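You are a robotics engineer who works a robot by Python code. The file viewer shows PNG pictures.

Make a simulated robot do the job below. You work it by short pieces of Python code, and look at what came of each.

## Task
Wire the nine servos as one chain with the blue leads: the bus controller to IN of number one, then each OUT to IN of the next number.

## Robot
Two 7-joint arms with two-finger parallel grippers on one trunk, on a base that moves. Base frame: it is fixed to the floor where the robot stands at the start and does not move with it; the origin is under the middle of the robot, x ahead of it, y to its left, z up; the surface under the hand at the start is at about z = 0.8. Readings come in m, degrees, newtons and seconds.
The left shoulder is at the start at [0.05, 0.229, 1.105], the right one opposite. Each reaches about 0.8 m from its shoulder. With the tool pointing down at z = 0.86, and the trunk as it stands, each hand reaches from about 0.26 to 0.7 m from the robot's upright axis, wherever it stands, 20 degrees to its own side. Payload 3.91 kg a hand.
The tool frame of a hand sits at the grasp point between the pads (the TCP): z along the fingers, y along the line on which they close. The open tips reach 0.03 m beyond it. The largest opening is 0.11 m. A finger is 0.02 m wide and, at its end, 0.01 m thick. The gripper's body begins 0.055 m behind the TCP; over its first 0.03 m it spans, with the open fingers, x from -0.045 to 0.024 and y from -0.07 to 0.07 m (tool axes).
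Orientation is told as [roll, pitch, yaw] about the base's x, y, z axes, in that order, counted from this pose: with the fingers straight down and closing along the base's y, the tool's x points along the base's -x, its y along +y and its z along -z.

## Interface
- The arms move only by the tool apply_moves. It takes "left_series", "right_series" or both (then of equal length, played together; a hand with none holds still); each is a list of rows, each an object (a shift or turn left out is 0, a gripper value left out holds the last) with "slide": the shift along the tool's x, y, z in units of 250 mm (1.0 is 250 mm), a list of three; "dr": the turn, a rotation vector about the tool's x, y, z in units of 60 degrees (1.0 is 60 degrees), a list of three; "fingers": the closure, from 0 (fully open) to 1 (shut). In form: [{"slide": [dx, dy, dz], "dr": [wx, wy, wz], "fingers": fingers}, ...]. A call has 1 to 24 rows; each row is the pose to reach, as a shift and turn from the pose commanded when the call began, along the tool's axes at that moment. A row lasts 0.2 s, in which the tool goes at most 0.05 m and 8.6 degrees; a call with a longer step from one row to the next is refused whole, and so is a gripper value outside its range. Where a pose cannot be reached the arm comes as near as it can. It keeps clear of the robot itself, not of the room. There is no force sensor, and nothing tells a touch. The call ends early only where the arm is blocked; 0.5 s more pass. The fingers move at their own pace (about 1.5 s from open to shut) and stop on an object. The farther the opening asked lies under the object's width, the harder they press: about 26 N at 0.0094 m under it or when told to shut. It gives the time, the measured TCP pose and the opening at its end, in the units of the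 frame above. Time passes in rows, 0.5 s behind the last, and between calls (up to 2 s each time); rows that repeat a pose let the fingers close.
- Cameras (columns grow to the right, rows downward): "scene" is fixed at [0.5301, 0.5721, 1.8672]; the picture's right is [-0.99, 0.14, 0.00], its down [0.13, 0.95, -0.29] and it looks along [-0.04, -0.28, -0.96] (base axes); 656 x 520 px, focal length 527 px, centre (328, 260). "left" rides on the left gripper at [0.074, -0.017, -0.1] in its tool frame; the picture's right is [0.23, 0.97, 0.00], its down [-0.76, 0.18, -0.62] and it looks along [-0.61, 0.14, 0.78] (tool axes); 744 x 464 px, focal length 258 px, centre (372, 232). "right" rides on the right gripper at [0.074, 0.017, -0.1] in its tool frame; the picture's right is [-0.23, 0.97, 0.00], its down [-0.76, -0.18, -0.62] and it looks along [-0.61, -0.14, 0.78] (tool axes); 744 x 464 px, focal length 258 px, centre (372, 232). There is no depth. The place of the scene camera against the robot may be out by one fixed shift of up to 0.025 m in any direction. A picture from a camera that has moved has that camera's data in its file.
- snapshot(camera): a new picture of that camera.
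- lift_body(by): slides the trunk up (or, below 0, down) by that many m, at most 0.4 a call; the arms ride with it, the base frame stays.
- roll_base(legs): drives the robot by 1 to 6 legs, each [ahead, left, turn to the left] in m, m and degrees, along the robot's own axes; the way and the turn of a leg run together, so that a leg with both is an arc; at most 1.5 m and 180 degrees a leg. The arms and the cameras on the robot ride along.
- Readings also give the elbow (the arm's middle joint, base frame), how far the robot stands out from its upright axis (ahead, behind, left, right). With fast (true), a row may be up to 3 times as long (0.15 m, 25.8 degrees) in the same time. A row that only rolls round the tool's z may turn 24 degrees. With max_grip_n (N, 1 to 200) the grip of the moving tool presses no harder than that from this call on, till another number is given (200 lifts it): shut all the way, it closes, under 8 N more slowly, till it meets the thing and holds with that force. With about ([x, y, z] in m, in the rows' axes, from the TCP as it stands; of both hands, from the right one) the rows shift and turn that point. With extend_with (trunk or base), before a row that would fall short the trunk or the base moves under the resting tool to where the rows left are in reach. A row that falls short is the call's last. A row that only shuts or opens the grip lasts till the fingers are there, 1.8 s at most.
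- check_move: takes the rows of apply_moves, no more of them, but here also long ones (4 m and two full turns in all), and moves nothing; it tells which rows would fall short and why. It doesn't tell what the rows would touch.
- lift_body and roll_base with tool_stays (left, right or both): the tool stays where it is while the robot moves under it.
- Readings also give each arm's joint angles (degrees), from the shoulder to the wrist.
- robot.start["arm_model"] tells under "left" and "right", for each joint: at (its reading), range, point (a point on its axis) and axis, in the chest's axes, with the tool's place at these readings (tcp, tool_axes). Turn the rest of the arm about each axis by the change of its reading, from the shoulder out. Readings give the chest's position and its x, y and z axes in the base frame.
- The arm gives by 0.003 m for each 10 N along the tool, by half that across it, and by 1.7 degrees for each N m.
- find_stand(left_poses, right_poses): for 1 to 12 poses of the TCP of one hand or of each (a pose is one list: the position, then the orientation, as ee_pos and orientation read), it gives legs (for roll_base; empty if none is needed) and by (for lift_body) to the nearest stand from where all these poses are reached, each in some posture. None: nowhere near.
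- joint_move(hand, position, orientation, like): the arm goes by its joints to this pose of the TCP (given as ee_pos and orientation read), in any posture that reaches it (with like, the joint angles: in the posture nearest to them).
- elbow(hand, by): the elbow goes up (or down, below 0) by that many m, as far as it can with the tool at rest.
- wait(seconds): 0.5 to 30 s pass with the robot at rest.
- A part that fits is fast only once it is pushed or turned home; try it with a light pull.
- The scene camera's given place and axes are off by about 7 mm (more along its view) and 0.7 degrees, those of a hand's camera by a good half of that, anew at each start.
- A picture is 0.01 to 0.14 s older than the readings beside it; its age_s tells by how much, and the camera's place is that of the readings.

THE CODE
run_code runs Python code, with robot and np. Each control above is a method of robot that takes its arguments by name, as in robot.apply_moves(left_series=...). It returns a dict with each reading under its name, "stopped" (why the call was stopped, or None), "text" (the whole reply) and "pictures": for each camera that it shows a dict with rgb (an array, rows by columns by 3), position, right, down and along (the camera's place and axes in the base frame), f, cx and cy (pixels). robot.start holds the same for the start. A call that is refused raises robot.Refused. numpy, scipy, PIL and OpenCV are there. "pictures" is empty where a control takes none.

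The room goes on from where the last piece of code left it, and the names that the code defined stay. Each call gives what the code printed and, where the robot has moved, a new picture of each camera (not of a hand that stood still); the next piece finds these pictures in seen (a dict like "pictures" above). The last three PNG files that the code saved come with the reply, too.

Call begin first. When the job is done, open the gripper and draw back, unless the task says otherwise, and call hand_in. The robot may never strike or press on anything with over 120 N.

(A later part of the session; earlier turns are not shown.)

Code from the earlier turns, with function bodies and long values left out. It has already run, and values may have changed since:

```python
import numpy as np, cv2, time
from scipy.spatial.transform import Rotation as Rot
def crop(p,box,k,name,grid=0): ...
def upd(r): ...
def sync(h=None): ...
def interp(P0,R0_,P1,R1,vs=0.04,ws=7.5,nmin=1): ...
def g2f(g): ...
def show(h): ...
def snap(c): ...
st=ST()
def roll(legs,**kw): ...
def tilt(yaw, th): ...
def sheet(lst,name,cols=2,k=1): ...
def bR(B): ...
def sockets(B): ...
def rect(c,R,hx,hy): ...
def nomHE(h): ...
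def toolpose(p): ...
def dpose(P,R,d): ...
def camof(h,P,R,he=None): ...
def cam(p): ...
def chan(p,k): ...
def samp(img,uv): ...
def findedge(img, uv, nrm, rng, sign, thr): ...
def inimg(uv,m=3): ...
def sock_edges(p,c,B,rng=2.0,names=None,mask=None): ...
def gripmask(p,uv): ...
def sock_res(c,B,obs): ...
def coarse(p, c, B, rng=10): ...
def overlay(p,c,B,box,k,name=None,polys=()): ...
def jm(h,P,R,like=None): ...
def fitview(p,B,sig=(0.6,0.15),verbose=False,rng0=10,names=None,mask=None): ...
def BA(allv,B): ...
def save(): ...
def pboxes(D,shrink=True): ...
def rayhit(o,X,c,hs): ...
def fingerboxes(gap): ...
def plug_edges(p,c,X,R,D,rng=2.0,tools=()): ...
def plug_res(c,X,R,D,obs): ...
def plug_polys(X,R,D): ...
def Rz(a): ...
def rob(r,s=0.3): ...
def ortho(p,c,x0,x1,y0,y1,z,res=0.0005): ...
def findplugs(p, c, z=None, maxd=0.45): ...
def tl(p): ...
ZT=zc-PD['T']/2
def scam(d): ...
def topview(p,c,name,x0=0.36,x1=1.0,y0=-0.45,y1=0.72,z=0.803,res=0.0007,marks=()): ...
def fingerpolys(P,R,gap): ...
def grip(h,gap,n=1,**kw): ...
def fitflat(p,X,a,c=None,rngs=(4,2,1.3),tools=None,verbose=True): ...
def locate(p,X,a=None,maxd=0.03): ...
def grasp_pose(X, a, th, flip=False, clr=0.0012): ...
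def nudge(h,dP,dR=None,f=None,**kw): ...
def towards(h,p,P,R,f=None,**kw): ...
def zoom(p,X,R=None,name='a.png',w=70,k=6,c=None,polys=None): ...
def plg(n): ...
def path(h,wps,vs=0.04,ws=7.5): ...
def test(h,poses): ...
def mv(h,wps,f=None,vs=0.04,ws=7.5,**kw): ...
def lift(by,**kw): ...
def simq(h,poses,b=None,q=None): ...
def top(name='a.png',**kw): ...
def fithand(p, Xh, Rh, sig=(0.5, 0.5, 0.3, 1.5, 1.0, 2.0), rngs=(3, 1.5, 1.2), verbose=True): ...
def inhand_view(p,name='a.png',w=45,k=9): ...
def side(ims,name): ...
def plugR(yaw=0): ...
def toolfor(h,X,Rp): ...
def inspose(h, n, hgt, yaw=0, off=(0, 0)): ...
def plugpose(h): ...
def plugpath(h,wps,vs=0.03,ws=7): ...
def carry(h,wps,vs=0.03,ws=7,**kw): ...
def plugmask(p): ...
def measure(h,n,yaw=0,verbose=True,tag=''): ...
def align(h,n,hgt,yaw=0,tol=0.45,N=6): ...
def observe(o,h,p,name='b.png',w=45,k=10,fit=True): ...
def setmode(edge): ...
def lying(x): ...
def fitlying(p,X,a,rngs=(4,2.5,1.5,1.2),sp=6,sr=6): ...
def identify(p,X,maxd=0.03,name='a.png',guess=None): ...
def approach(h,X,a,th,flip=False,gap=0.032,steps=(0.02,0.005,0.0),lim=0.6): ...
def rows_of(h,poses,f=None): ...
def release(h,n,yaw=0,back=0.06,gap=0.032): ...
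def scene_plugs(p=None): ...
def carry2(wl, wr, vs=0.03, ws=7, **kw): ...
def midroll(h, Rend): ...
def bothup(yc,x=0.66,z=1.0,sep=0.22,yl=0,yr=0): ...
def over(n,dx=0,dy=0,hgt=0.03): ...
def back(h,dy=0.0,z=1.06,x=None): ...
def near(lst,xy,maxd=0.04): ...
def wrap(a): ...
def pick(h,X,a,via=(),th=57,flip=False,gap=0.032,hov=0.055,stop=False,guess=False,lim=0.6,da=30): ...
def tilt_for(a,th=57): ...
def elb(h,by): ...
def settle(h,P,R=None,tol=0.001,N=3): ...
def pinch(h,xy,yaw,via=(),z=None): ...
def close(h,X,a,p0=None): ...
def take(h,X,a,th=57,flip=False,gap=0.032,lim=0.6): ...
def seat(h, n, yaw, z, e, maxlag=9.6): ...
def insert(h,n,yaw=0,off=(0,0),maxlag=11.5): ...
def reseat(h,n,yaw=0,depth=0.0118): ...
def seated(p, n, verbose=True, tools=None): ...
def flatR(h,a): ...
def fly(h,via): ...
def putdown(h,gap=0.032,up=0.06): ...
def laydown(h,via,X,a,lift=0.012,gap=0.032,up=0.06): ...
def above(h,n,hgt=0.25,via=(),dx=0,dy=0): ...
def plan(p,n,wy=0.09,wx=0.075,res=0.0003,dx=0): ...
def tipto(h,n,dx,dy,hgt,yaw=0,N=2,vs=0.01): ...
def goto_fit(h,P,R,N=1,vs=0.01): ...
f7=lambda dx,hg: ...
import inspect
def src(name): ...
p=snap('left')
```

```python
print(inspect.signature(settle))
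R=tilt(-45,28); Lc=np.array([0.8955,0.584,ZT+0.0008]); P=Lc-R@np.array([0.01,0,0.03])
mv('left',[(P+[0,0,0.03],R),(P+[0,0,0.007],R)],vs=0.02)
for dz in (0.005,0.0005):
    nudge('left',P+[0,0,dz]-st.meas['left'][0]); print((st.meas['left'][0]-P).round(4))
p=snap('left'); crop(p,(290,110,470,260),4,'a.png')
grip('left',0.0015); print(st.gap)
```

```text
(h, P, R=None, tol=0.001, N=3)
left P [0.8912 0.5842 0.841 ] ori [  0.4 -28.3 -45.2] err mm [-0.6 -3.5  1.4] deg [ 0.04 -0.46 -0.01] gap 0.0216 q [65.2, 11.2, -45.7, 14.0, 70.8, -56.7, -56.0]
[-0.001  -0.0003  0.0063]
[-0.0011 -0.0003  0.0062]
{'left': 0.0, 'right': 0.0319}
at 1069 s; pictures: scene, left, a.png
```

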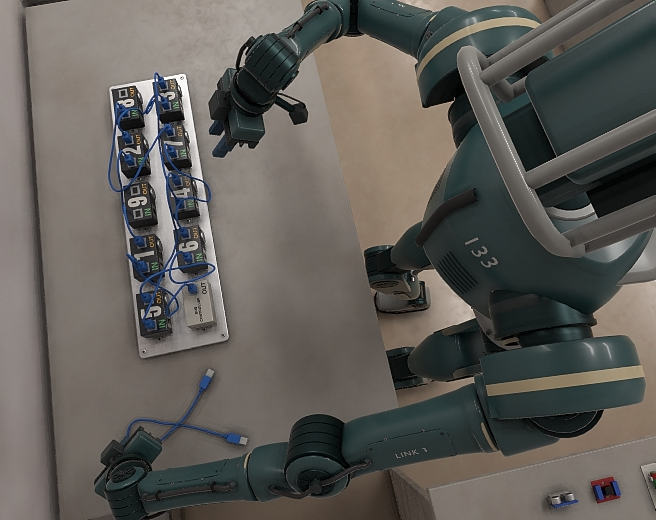

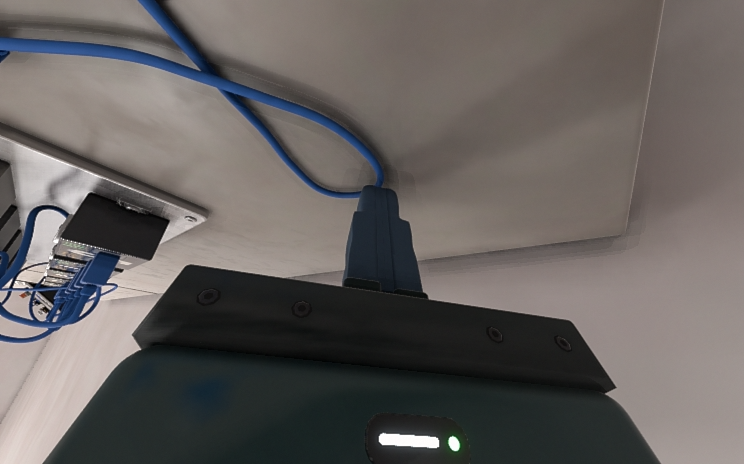

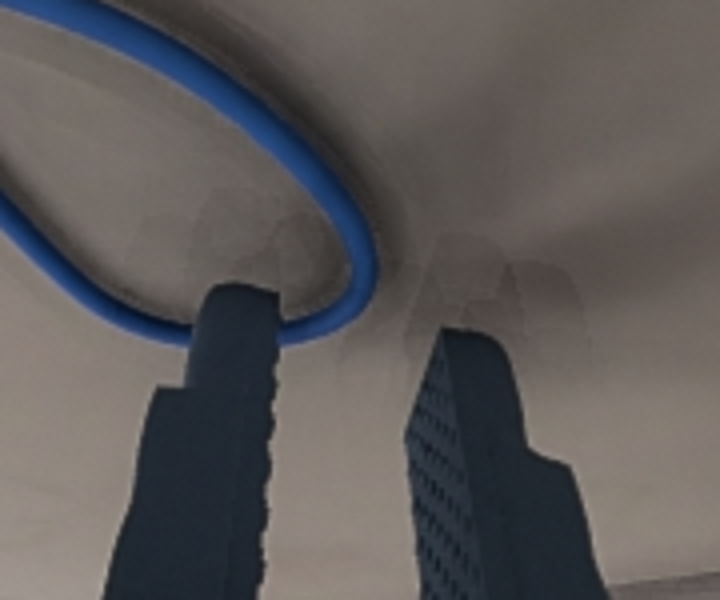

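```python
sync(); mv('left',[(P+[-0.02,0,0.11],R)],f=g2f(0.022),vs=0.02)
r=upd(robot.lift_body(by=-0.06)); sync(); print(r['text'][:900])
mv('left',[(P+[0,0,0.03],R),(P+[0,0,0.007],R)],vs=0.02)
for dz in (0.005,0.0005):
    nudge('left',P+[0,0,dz]-st.meas['left'][0]); print((st.meas['left'][0]-P).round(4))
p=snap('left'); crop(p,(290,110,470,260),4,'a.png')
grip('left',0.0015); print(st.gap)
```

```text
left P [0.8693 0.5876 0.9423] ori [  0.1 -27.8 -45. ] err mm [-2.5 -0.1 -0.3] deg [0.2  0.08 0.05] gap 0.0218 q [62.4, 27.6, -49.2, 53.1, 68.6, -70.8, -31.5]
time: 1071.4
left_ee_pos: [0.8694, 0.5885, 0.8851]
left_orientation: [0.1, -28.0, -45.1]
left_finger_gap: 0.0218
left_joint angles: [62.8, 27.8, -50.0, 52.9, 69.4, -70.4, -31.5]
left_elbow: [0.5133, 0.7141, 1.0403]
right_ee_pos: [0.6434, 0.1101, 1.0021]
right_orientation: [0.1, -31.7, 4.0]
right_finger_gap: 0.0319
right_joint angles: [39.2, 51.3, -28.6, 130.8, 51.1, -100.5, 45.5]
right_elbow: [0.3937, -0.1102, 1.0105]
trunk travel left (down, up): [-0.376, 0.127]
robot x, y, heading: [0.2046, 0.3567, -0.3]
stands out: [0.699, 0.295, 0.43, 0.538]
chest position: [0.2064, 0.3565, 1.1558]
chest axes: [[1.0, -0.0062, 0.0003], [0.0062, 1.0, 0.0], [-0.0003, 0.0, 1.0]]
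left P [0.8916 0.5873 0.8357] ori [  0.  -28.  -45.1] err mm [-0.2 -0.4 -3.9] deg [ 0.  -0.  -0.1] gap 0.0218 q [64.3, 19.5, -49.3, 33.9, 69.8, -64.2, -42.6]
[-0.0003 -0.0007  0.0036]
[ 0.     -0.0002  0.0034]
{'left': 0.0, 'right': 0.0319}
at 1075 s; pictures: scene, right, left, a.png
```

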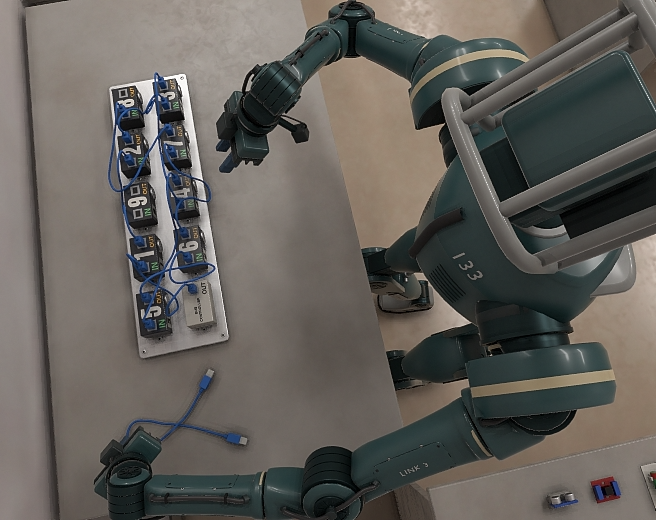

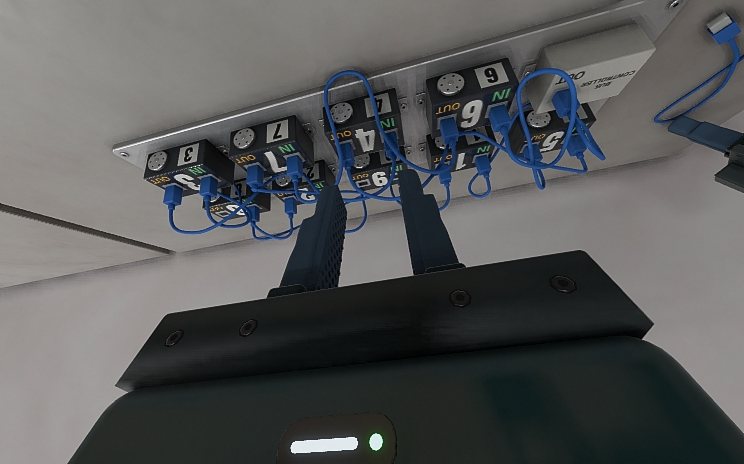

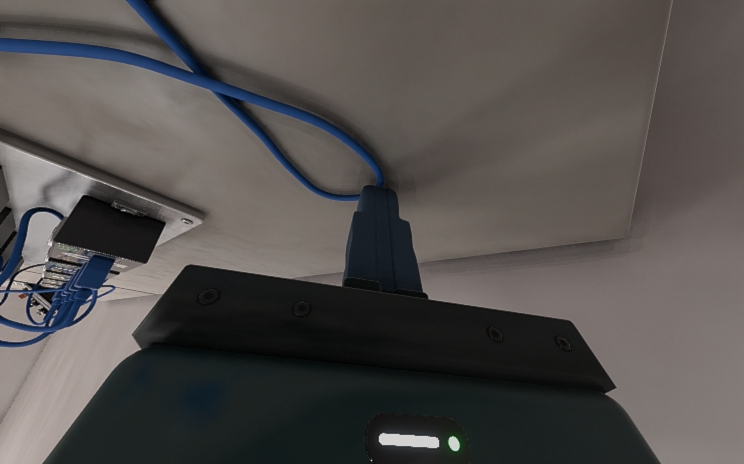

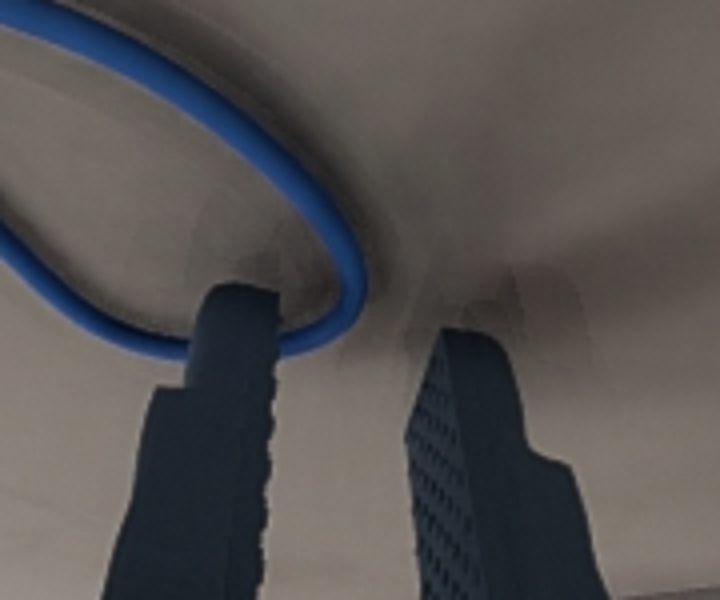

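```python
print(st.cmd['left'][0]-P, st.meas['left'][0]-P)
grip('left',0.020)
P2=np.array([0.890,0.587,ZT+0.0008])-R@np.array([0.01,0,0.03])
mv('left',[(P2+[0,0,0.015],R)],vs=0.02)
for dz in (0.006,0.001,0.0003):
    nudge('left',P2+[0,0,dz]-st.meas['left'][0]); print((st.cmd['left'][0]-P2).round(4),(st.meas['left'][0]-P2).round(4))
p=snap('left'); crop(p,(290,110,470,260),4,'a.png')
```

```text
[0.0005 0.0011 0.0057] [ 0.     -0.0003  0.0034]
left P [0.8882 0.5908 0.8447] ori [  0.2 -27.9 -45.1] err mm [ 1.9  0.1 -2.9] deg [ 0.2  -0.05 -0.01] gap 0.0202 q [63.5, 21.7, -49.3, 38.5, 69.4, -65.6, -40.3]
[-0.0019 -0.0001  0.0089] [-0.0013 -0.0012  0.0071]
[-0.0006  0.0011  0.0027] [ 0.0011 -0.0014  0.0006]
[-0.0017  0.0025  0.0024] [-0.0006  0.001  -0.0019]
at 1078 s; pictures: scene, left, a.png
```

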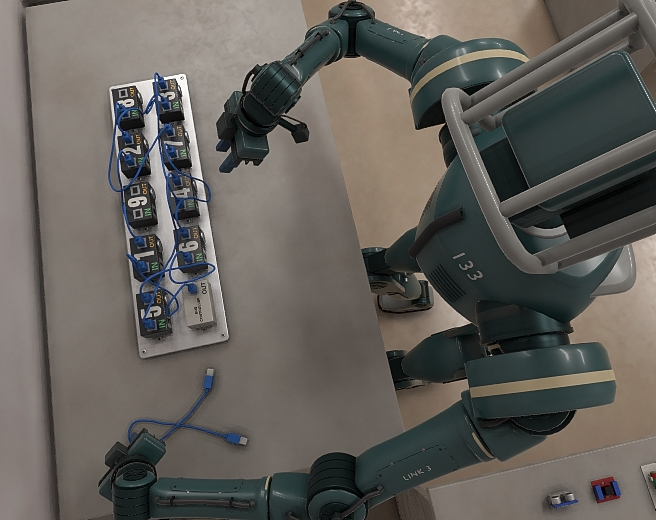

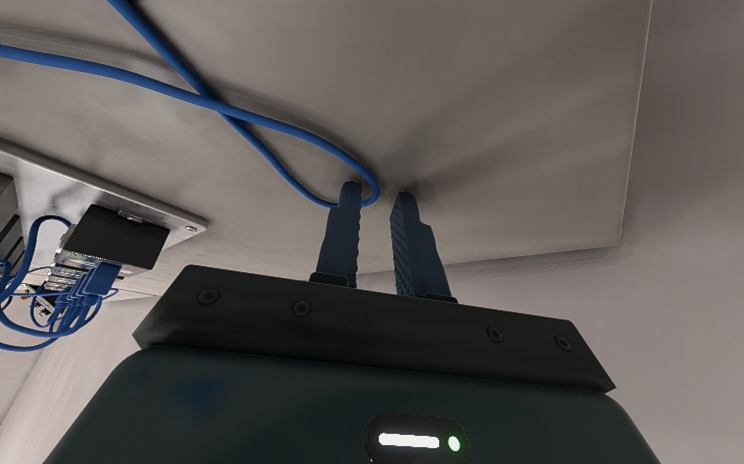

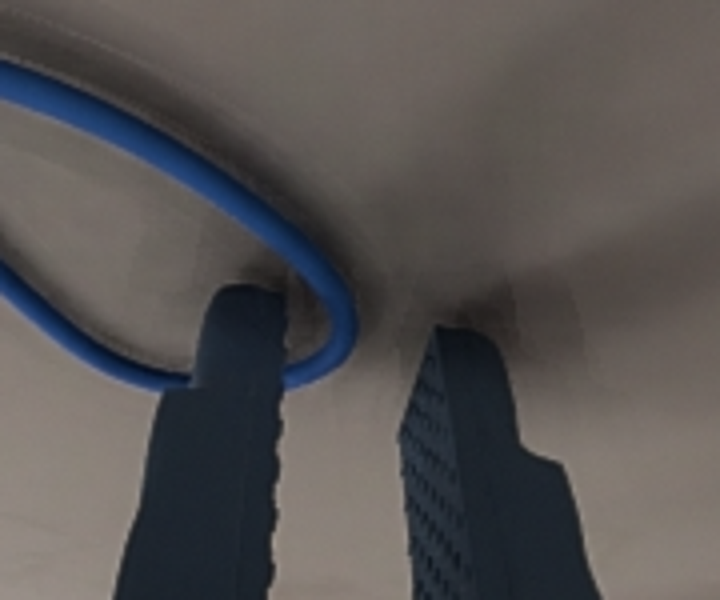

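```python
grip('left',0.0015); print(st.gap)
if st.gap['left']>0.002:
    mv('left',[(P2+[-0.005,0,0.03],R),([0.82,0.57,0.94],tilt(-50,15))],vs=0.02); print(st.gap)
    q=snap('right'); crop(q,(500,0,744,250),3,'a.png')
```

```text
{'left': 0.0029, 'right': 0.0319}
left P [0.8198 0.5708 0.9373] ori [  0.1 -14.8 -49.7] err mm [-0.2  0.8 -2.7] deg [0.22 0.06 0.33] gap 0.0029 q [68.2, 30.3, -54.6, 66.3, 68.1, -89.2, -21.9]
{'left': 0.0029, 'right': 0.0319}
at 1081 s; pictures: scene, left, a.png
```

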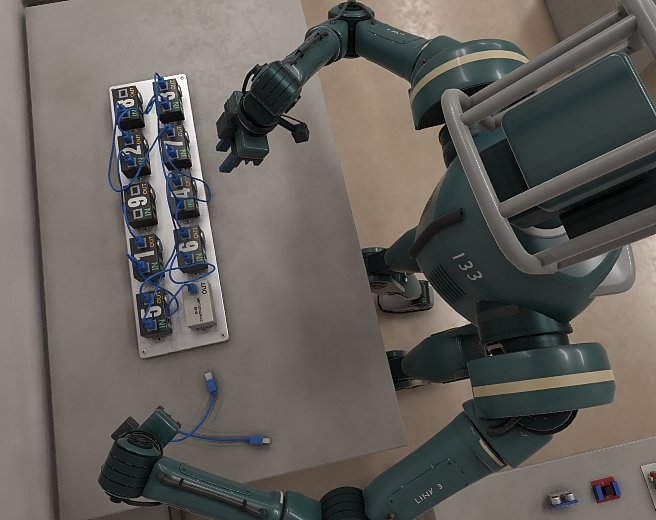

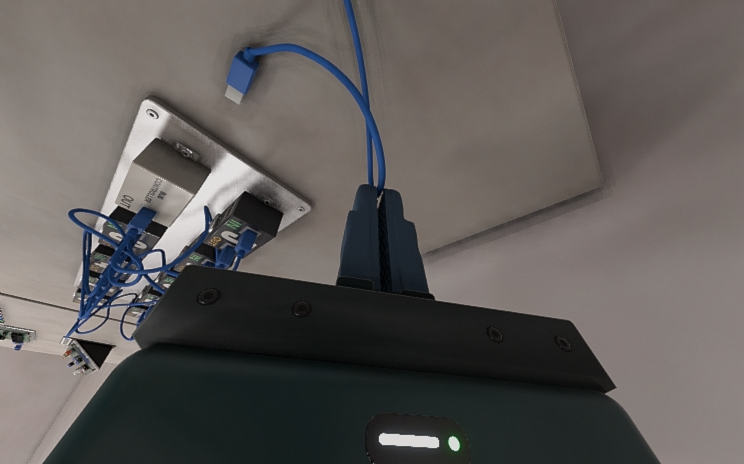

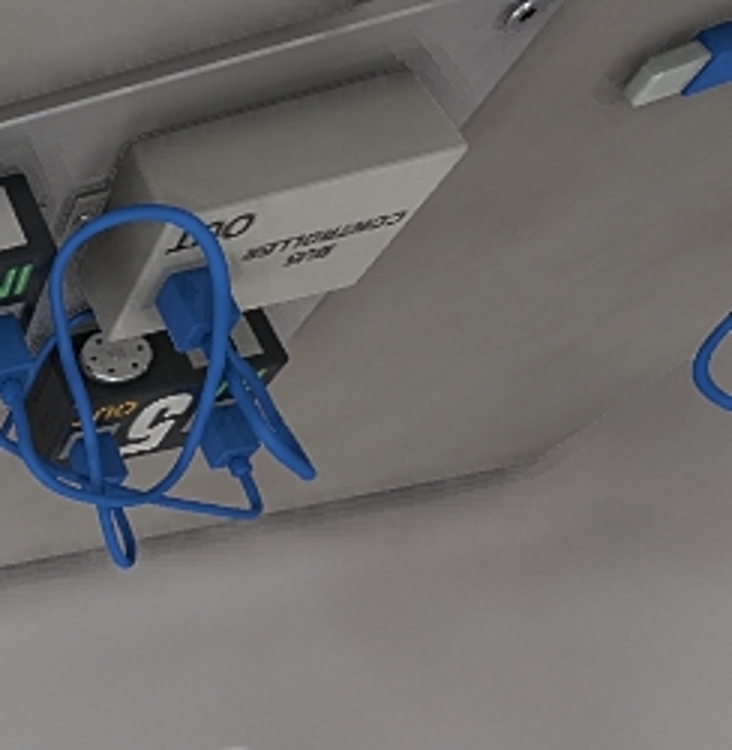

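```python
r=upd(robot.lift_body(by=0.06)); sync(); show('left')
mv('left',[([0.75,0.56,1.03],tilt(-55,15)),([0.72,0.54,1.085],tilt(-60,15))],vs=0.015); print(st.gap)
r=robot.wait(seconds=1.0)
```

```text
left P [0.8194 0.5697 0.9957] ori [  0.  -14.8 -49.7] err mm [0. 0. 0.] deg [0. 0. 0.] gap 0.0029 q [68.0, 30.3, -54.6, 66.1, 68.1, -88.9, -22.0]
left P [0.7189 0.5414 1.0854] ori [ -0.1 -15.2 -60.3] err mm [-1.1  1.4  0.4] deg [-0.22 -0.02 -0.33] gap 0.0029 q [68.6, 38.9, -49.1, 95.1, 77.8, -102.6, -12.3]
{'left': 0.0029, 'right': 0.0319}
at 1086 s; pictures: scene, right, left
```

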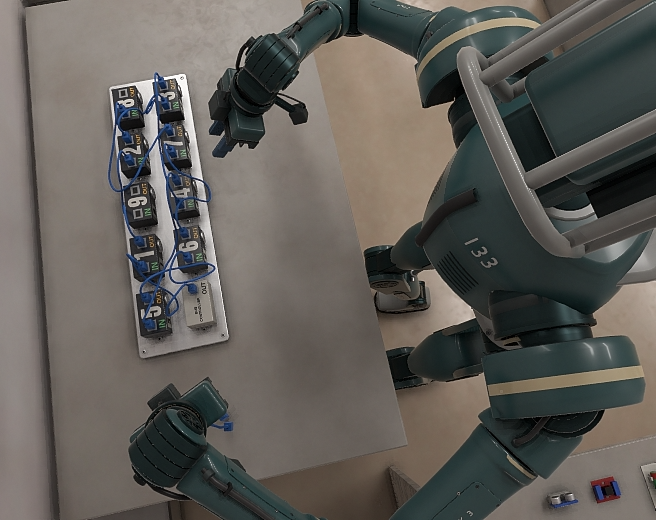

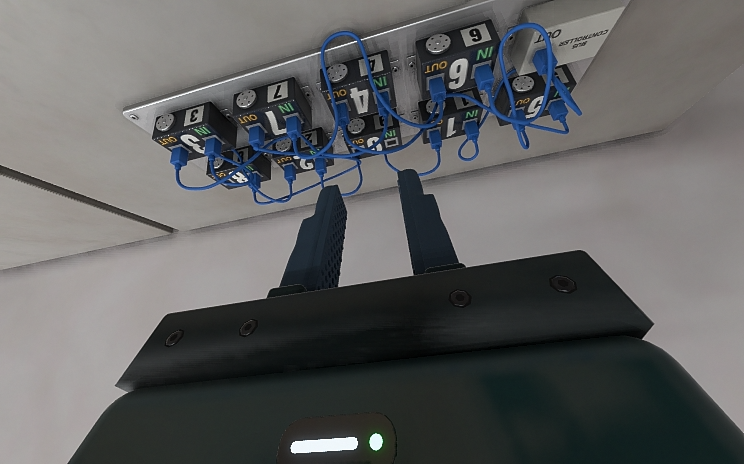

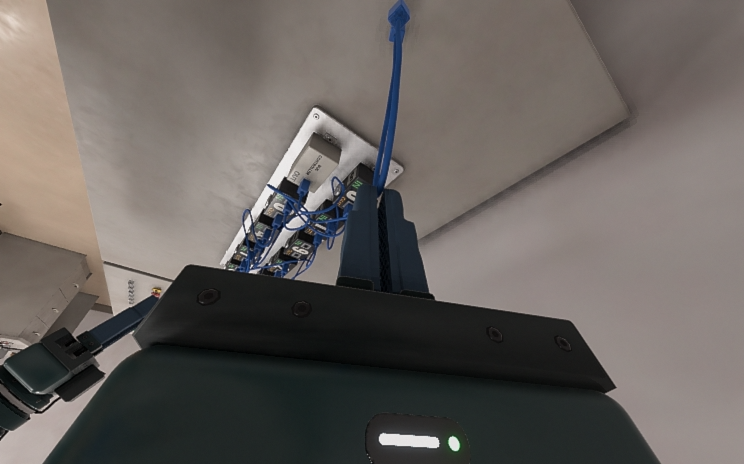

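```python
mv('left',[([0.68,0.44,1.085],tilt(-85,15))],vs=0.015)
roll([[-0.07,0,0]],tool_stays='left'); show('left')
r=robot.wait(seconds=1.0)
q=snap('right'); 
```

```text
left P [0.681  0.4407 1.0875] ori [  0.  -14.9 -85.3] err mm [1.  0.7 2.5] deg [ 0.1   0.01 -0.3 ] gap 0.0029 q [72.3, 28.8, -56.3, 97.4, 82.6, -102.2, -22.1]
left P [0.6783 0.4404 1.0856] ori [  0.  -14.9 -85.3] err mm [0. 0. 0.] deg [0. 0. 0.] gap 0.0029 q [76.6, 22.1, -57.6, 77.5, 79.7, -100.7, -34.5]
at 1093 s; pictures: scene, right, left
```

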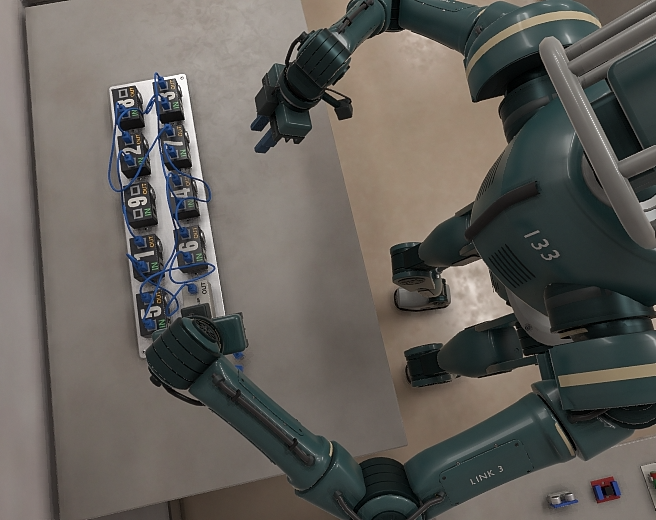

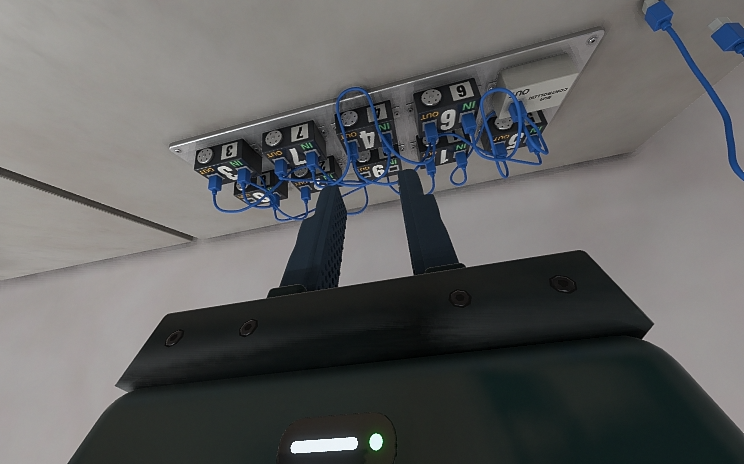

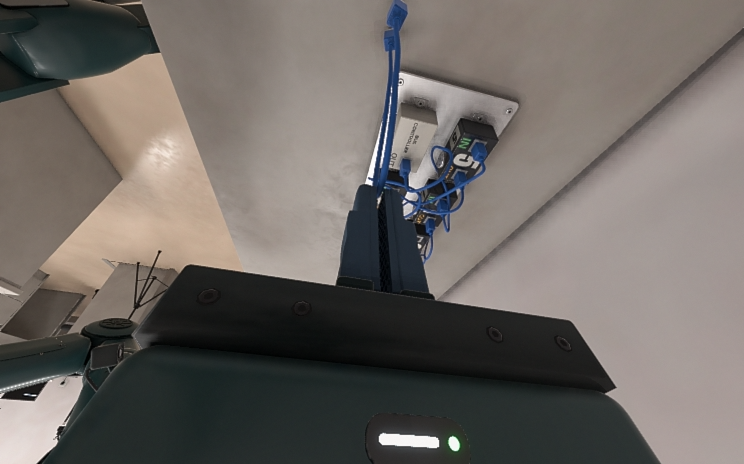

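```python
R=tilt(-88,15)
mv('left',[([0.665,0.44,1.065],R),([0.63,0.44,1.02],R),([0.57,0.44,0.96],R),([0.51,0.44,0.89],R),([0.47,0.44,0.85],R)],vs=0.015)
top('a.png',x0=0.35,x1=0.85,y0=0.15,y1=0.7,res=0.0006,z=0.803); print(scene_plugs())
```

```text
left P [0.4709 0.4395 0.8506] ori [  0.1 -15.1 -87.8] err mm [ 0.9 -0.5  0.6] deg [-0.1  -0.1   0.23] gap 0.0029 q [40.3, 39.3, -70.4, 117.5, 55.0, -79.1, -17.5]
[(array([0.651, 0.477, 0.807]), 276), (array([0.649, 0.513, 0.807]), 8)]
at 1099 s; pictures: scene, left, a.png
```

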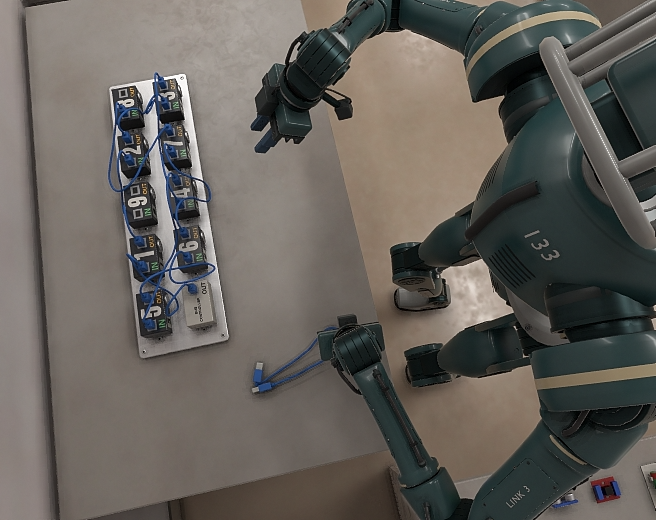

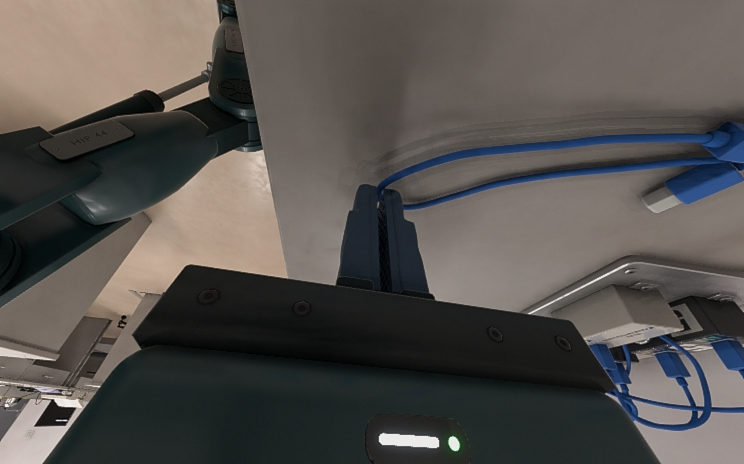

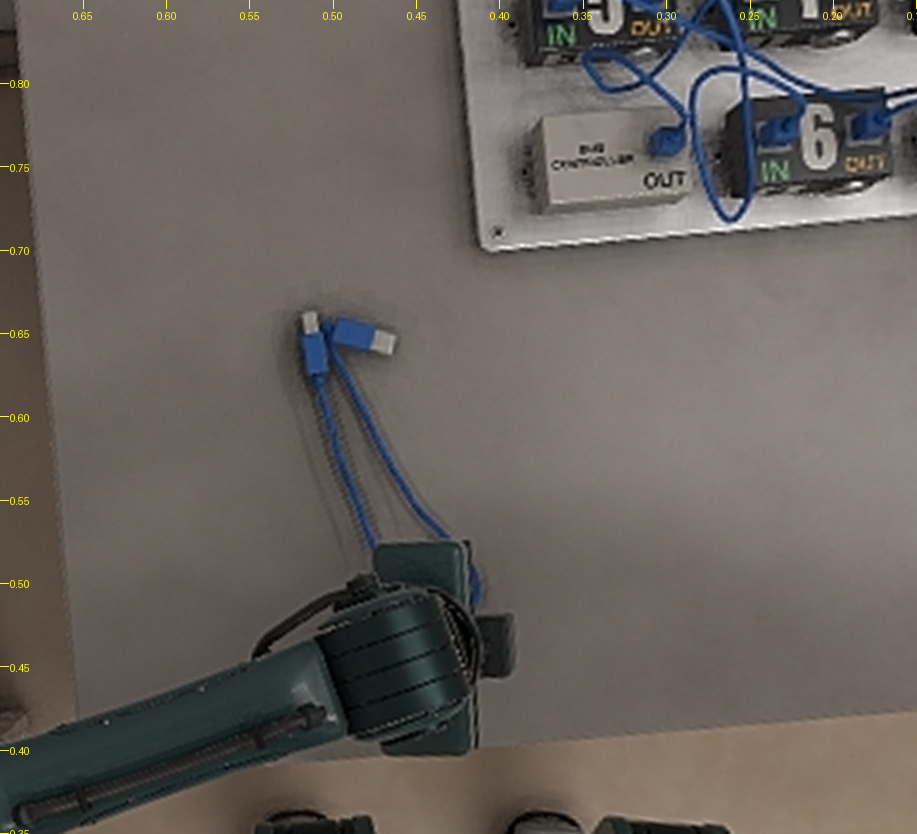

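```python
mv('left',[([0.445,0.385,0.842],tilt(-100,15)),([0.455,0.38,0.835],None)],vs=0.015)
grip('left',0.028); nudge('left',np.array([0,0,0.08]),vs=0.02)
mv('left',[([0.56,0.47,0.95],tilt(-60,0))])
p=snap('left'); print(findplugs(p,cam(p))); topview(p,cam(p),'a.png',x0=0.4,x1=0.75,y0=0.28,y1=0.62,z=0.805,res=0.0004)
```

```text
left P [0.4551 0.3773 0.8379] ori [  0.1 -15.  -99.9] err mm [ 0.1 -2.7  2.9] deg [-0.02 -0.1   0.13] gap 0.0029 q [42.0, 28.3, -75.5, 111.7, 53.5, -80.8, -23.7]
left P [0.5596 0.4702 0.9505] ori [  0.2  -0.3 -60. ] err mm [-0.4  0.2  0.5] deg [-0.16 -0.32  0.  ] gap 0.0277 q [59.6, 32.3, -66.9, 106.1, 66.7, -101.6, 6.5]
[(array([0.6403, 0.4759, 0.8068]), 0), (array([0.6107, 0.502 , 0.8068]), 32)]
at 1104 s; pictures: scene, left, a.png
```

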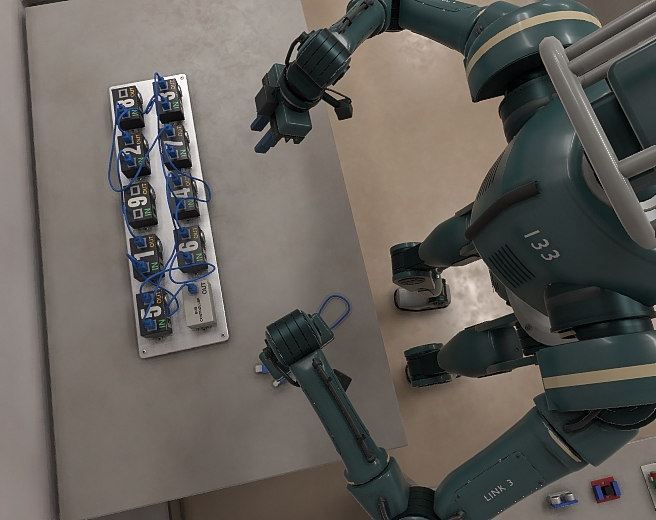

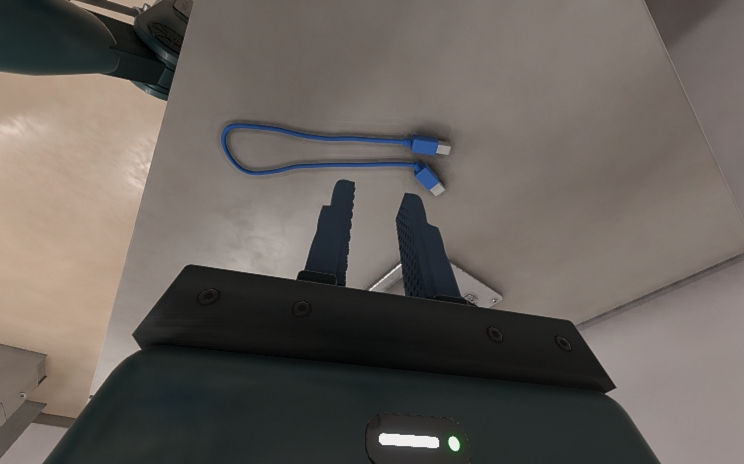

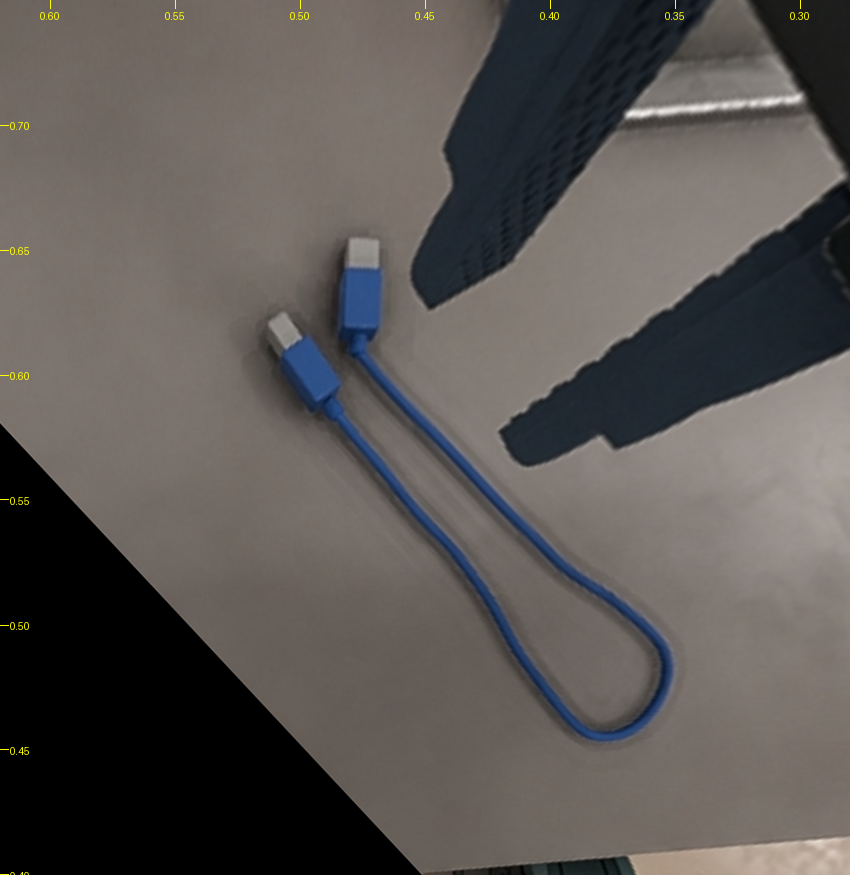

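```python
X,a=pick('left',[0.6403,0.4759],0,th=0,gap=0.022,via=[([0.60,0.47,0.93],tilt(-20,0))])
p=laydown('left',[(0.66,0.42,-5)],[0.665,0.345],0)
print(findplugs(p,cam(p)))
```

```text
left P [0.63   0.4739 0.8875] ori [-0.1  0.   0.1] err mm [ 1.7 -2.  -0.1] deg [-0.1 -0.   0.1] gap 0.0215 q [54.4, 24.5, -62.6, 84.5, 57.0, -96.1, 50.7]
flat [639.2 475.1  -2.4  -0.2   1.4] rms 0.14 n 45
edge [637.7 475.2  -0.7   1.7  -7.6] rms 0.38 n 39
grasp err [-0.4 -0.4 -1. ] plug (array([638.3, 475.3,  -2.2,   0.8,   1.9]), 0.32, 41)
gap 0.014 fit (array([638.4, 474.2,  -2.6,   0.7,  -0. ]), 0.16, 19) in tool [-12.4  -0.5  24.9] angle -89.3
left P [0.6516 0.3459 0.8448] ori [ 0.1 -0.2  0.1] err mm [-0.9  0.4  0.9] deg [-0.04 -0.06  0.1 ] gap 0.0139 q [56.5, 0.3, -66.0, 57.3, 49.6, -89.0, 50.4]
[(array([0.8386, 0.0484, 0.8068]), 196), (array([0.6655, 0.3474, 0.8068]), 0), (array([0.6094, 0.5059, 0.8068]), 40)]
at 1115 s; pictures: scene, left, a.png
```

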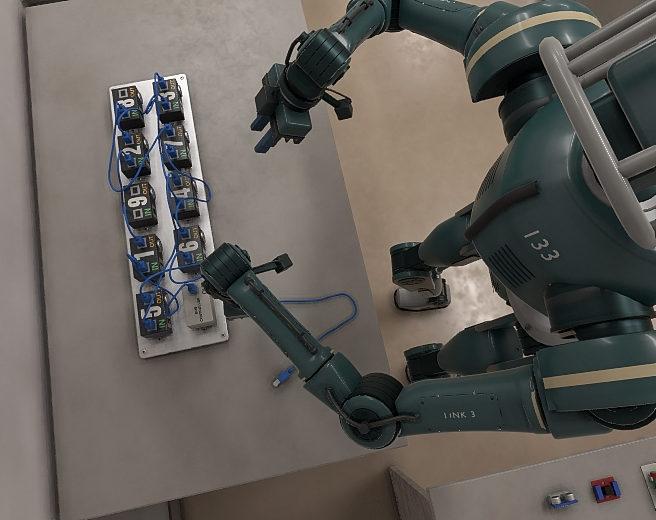

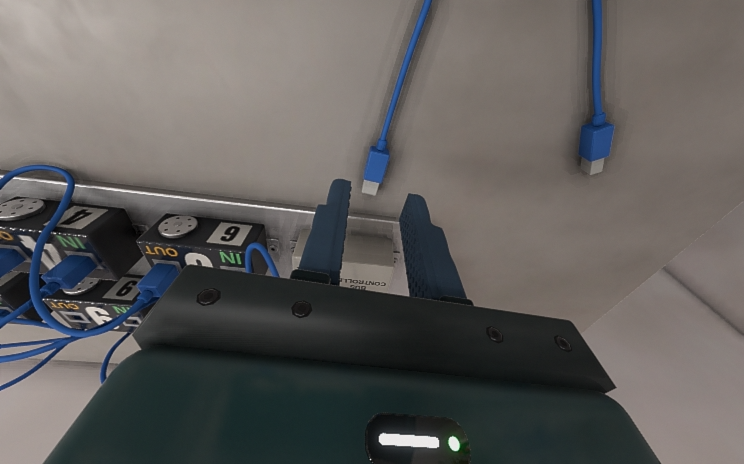

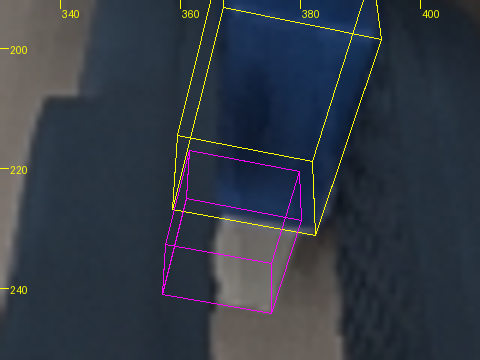

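```python
X,a=pick('left',[0.609,0.504],36,th=0,gap=0.028,stop=True); print(X,a,st.edge)
```

```text
left P [0.5969 0.4942 0.8906] ori [-0.2  0.2 36.3] err mm [-2.4 -2.7  3. ] deg [-0.28  0.04  0.3 ] gap 0.0281 q [46.4, 28.1, -54.5, 94.8, 52.8, -101.8, 87.1]
flat [609.1 502.5  36.1  -3.1   2.7] rms 0.38 n 35
edge [609.  501.4  34.5   0.4   1.1] rms 0.19 n 45
[0.609  0.5014 0.8079] 34.548015823630365 True
at 1116 s; pictures: scene, left, a.png
```

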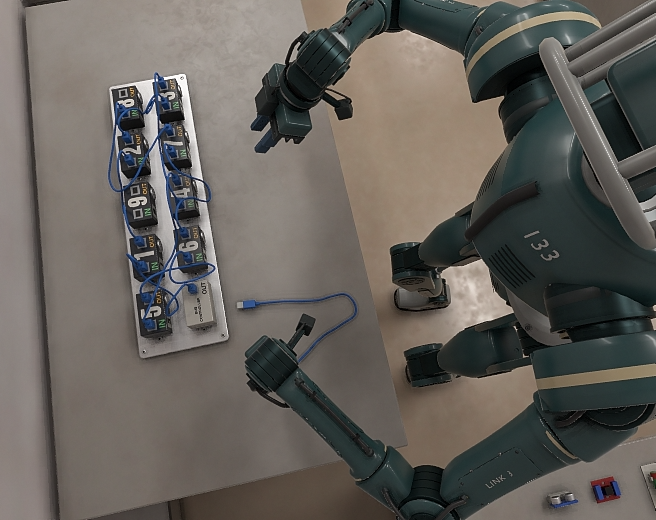

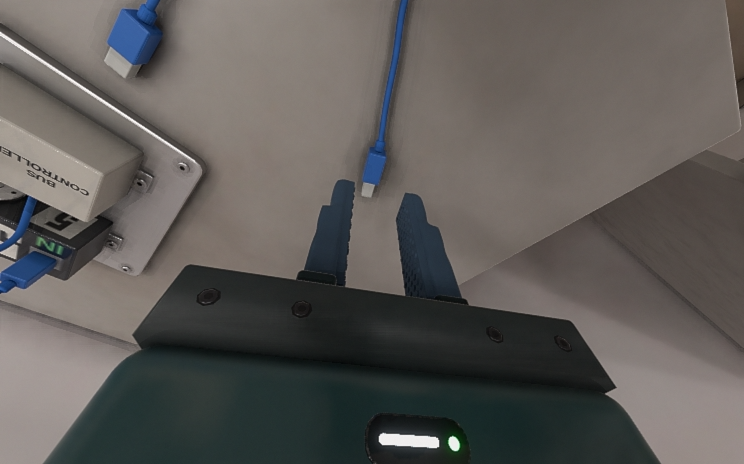

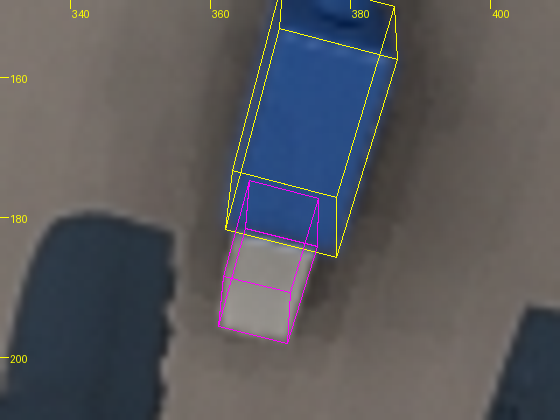

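```python
d=Rz(a)[:,0]; n=Rz(a)[:,1]; R=tilt(a,0)
C=np.array([X[0],X[1],ZT+0.03])-d*0.011
f=lambda lat,hg: C+n*(lat-0.025)+[0,0,hg]
mv('left',[(f(0.012,0.03),R)],f=g2f(0.05),vs=0.02); settle('left',f(0.010,0.003))
p=snap('left'); crop(p,(290,110,470,260),4,'a.png')
for k in range(1):
    P0,_=st.cmd['left']
    mv('left',[(P0-n*0.010+[0,0,0.008],None),(P0-n*0.018+[0,0,0.013],None)],vs=0.003)
p=snap('left'); crop(p,(290,110,470,260),4,'b.png')
nudge('left',np.array([0,0,0.04]),vs=0.02)
p=snap('left'); X,a=identify(p,X-n*0.01,name='c.png'); print(X,a,st.edge)
```

```text
left P [0.6087 0.4824 0.8619] ori [-0.1  0.1 34.6] err mm [ 1.4 -2.1  1.3] deg [-0.14  0.03  0.05] gap 0.0501 q [45.9, 24.8, -56.5, 88.7, 50.3, -97.9, 84.1]
left P [0.6181 0.4684 0.8466] ori [-0.1  0.1 34.7] err mm [0.8 0.3 1.7] deg [-0.14  0.03  0.15] gap 0.0501 q [46.1, 21.3, -57.4, 83.1, 48.4, -95.5, 82.8]
flat [616.9 491.8  37.2  -3.    9.9] rms 0.39 n 39
edge [616.9 491.5  35.3  -0.    0.2] rms 0.16 n 45
[0.6169 0.4915 0.8078] 35.30168199290714 True
at 1122 s; pictures: scene, left, a.png, b.png, c.png
```

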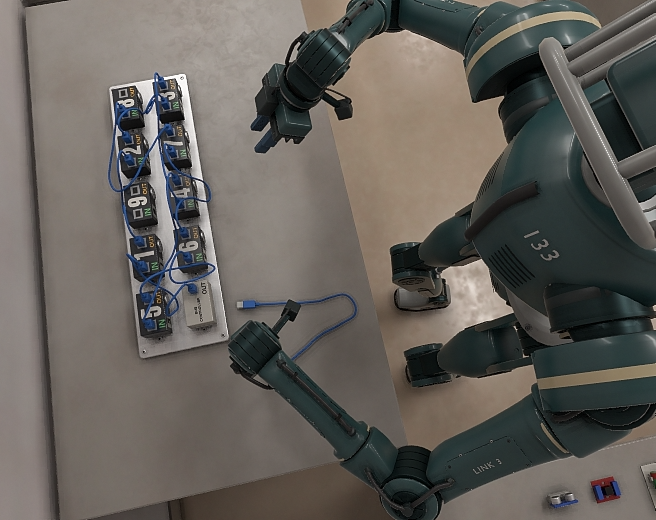

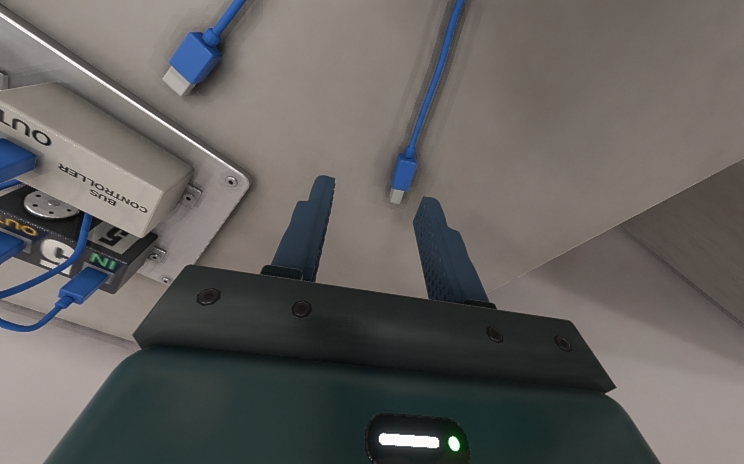

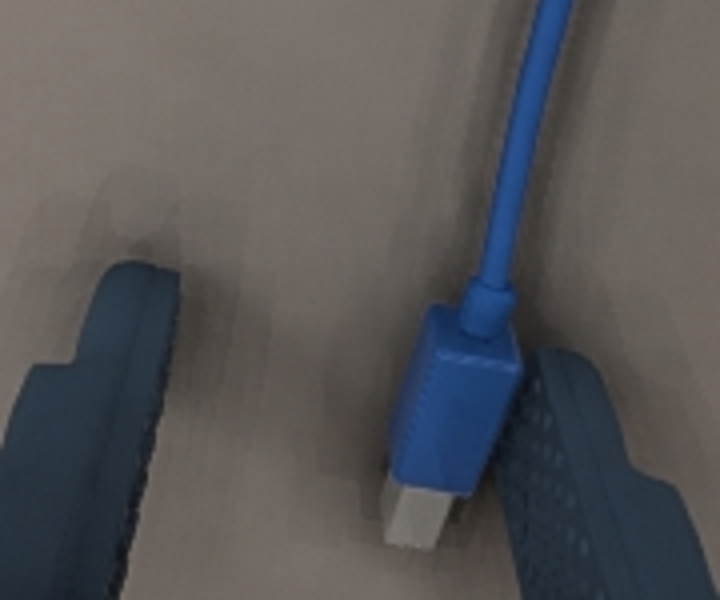

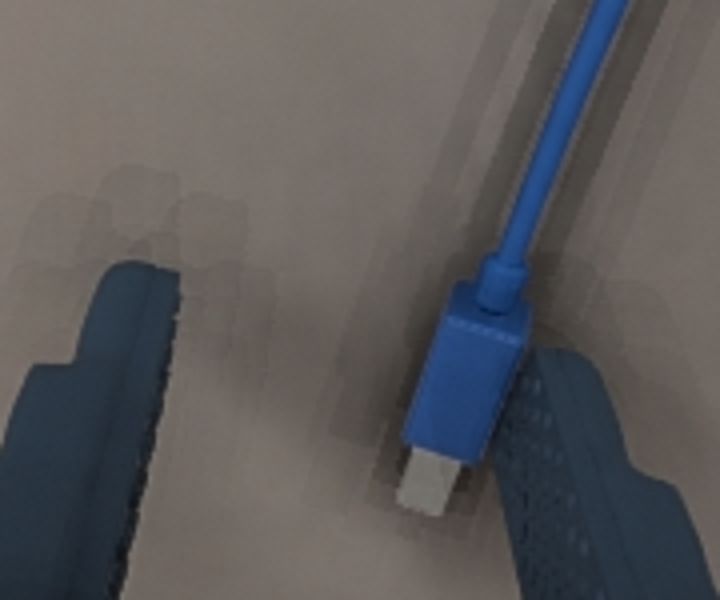

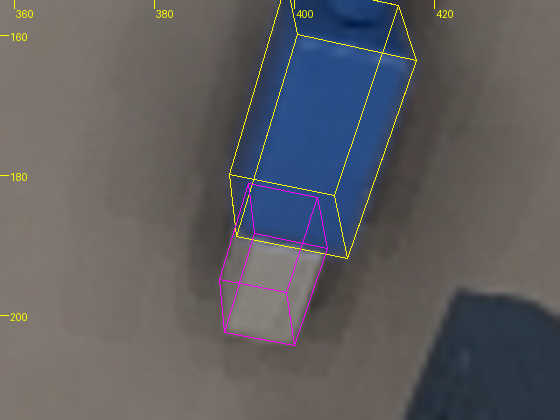

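```python
d=Rz(a)[:,0]; n=Rz(a)[:,1]; R=tilt(a,0)
K=np.array([X[0],X[1],0])-d*0.043   # pinch point on the cable
def rolled(r,hg):
    Rr=Rot.from_rotvec(d*np.radians(r)).as_matrix()@R
    return K+[0,0,ZT+hg]-Rr@np.array([0,0,0.03]),Rr
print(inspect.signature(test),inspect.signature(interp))
for r in (52,-52):
    ps=interp(*st.cmd['left'],*rolled(0,0.02),0.04,7.5)+interp(*rolled(0,0.02),*rolled(r,0.02),0.04,7.5)
    print(r,rolled(r,0.02)[0]-K,test('left',ps))
topview(p,cam(p),'a.png',x0=0.52,x1=0.68,y0=0.40,y1=0.56,z=0.805,res=0.0003); print(K)
```

```text
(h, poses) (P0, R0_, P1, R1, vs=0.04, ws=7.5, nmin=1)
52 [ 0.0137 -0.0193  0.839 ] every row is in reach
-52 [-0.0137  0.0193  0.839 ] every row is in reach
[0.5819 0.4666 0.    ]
at 1122 s; pictures: scene, a.png
```

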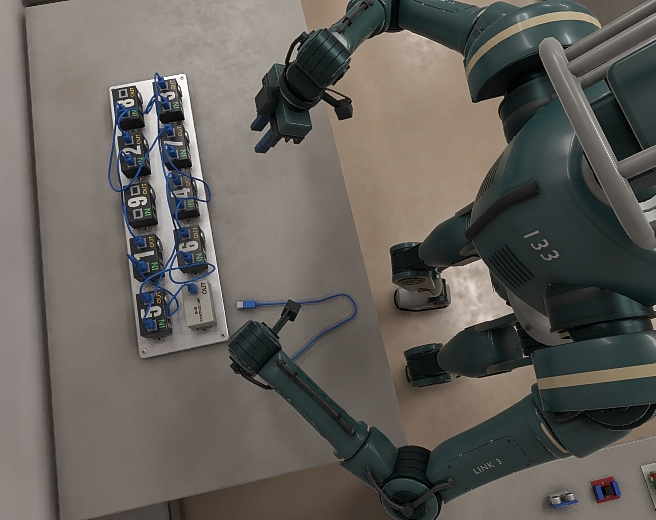

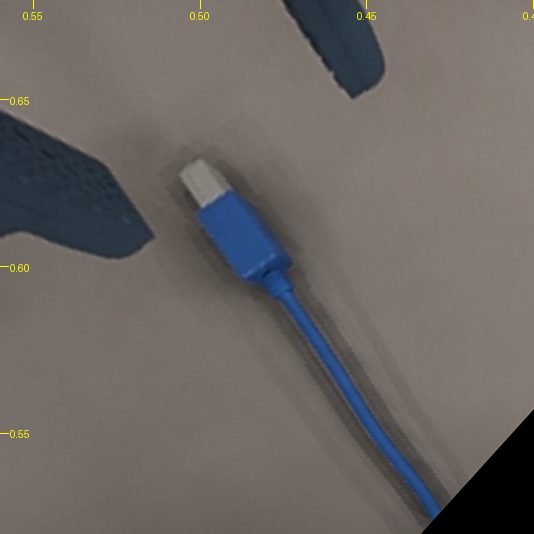

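```python
K=np.array([0.5825,0.4685,0]); 
pinch('left',K[:2],a)
mv('left',[rolled(0,0.025)],vs=0.02)
a=22; d=Rz(a)[:,0]; n=Rz(a)[:,1]; R=tilt(a,0); K=np.array([0.59,0.465,0])
mv('left',[rolled(0,0.025),rolled(50,0.025)],vs=0.02)
p=snap('left'); crop(p,(290,110,470,260),4,'a.png')
```

```text
left P [0.5818 0.4672 0.8372] ori [ 0.   0.1 35.3] err mm [-0.7 -1.3 -0.2] deg [-0.06  0.08 -0.  ] gap 0.0239 q [42.3, 24.4, -58.4, 91.1, 47.6, -96.0, 87.7]
gap 0.0028
left P [0.5838 0.4687 0.8578] ori [ 0.   0.1 35.3] err mm [1.3 0.2 2.2] deg [-0.06  0.08 -0.  ] gap 0.0028 q [43.3, 24.8, -57.2, 93.4, 48.8, -98.8, 88.5]
left P [0.5989 0.4443 0.8463] ori [50.1  0.1 22.2] err mm [0.3 0.6 1.4] deg [0.06 0.13 0.2 ] gap 0.0028 q [64.1, -12.1, -95.9, 30.8, 59.2, -115.6, 68.8]
at 1129 s; pictures: scene, left, a.png
```

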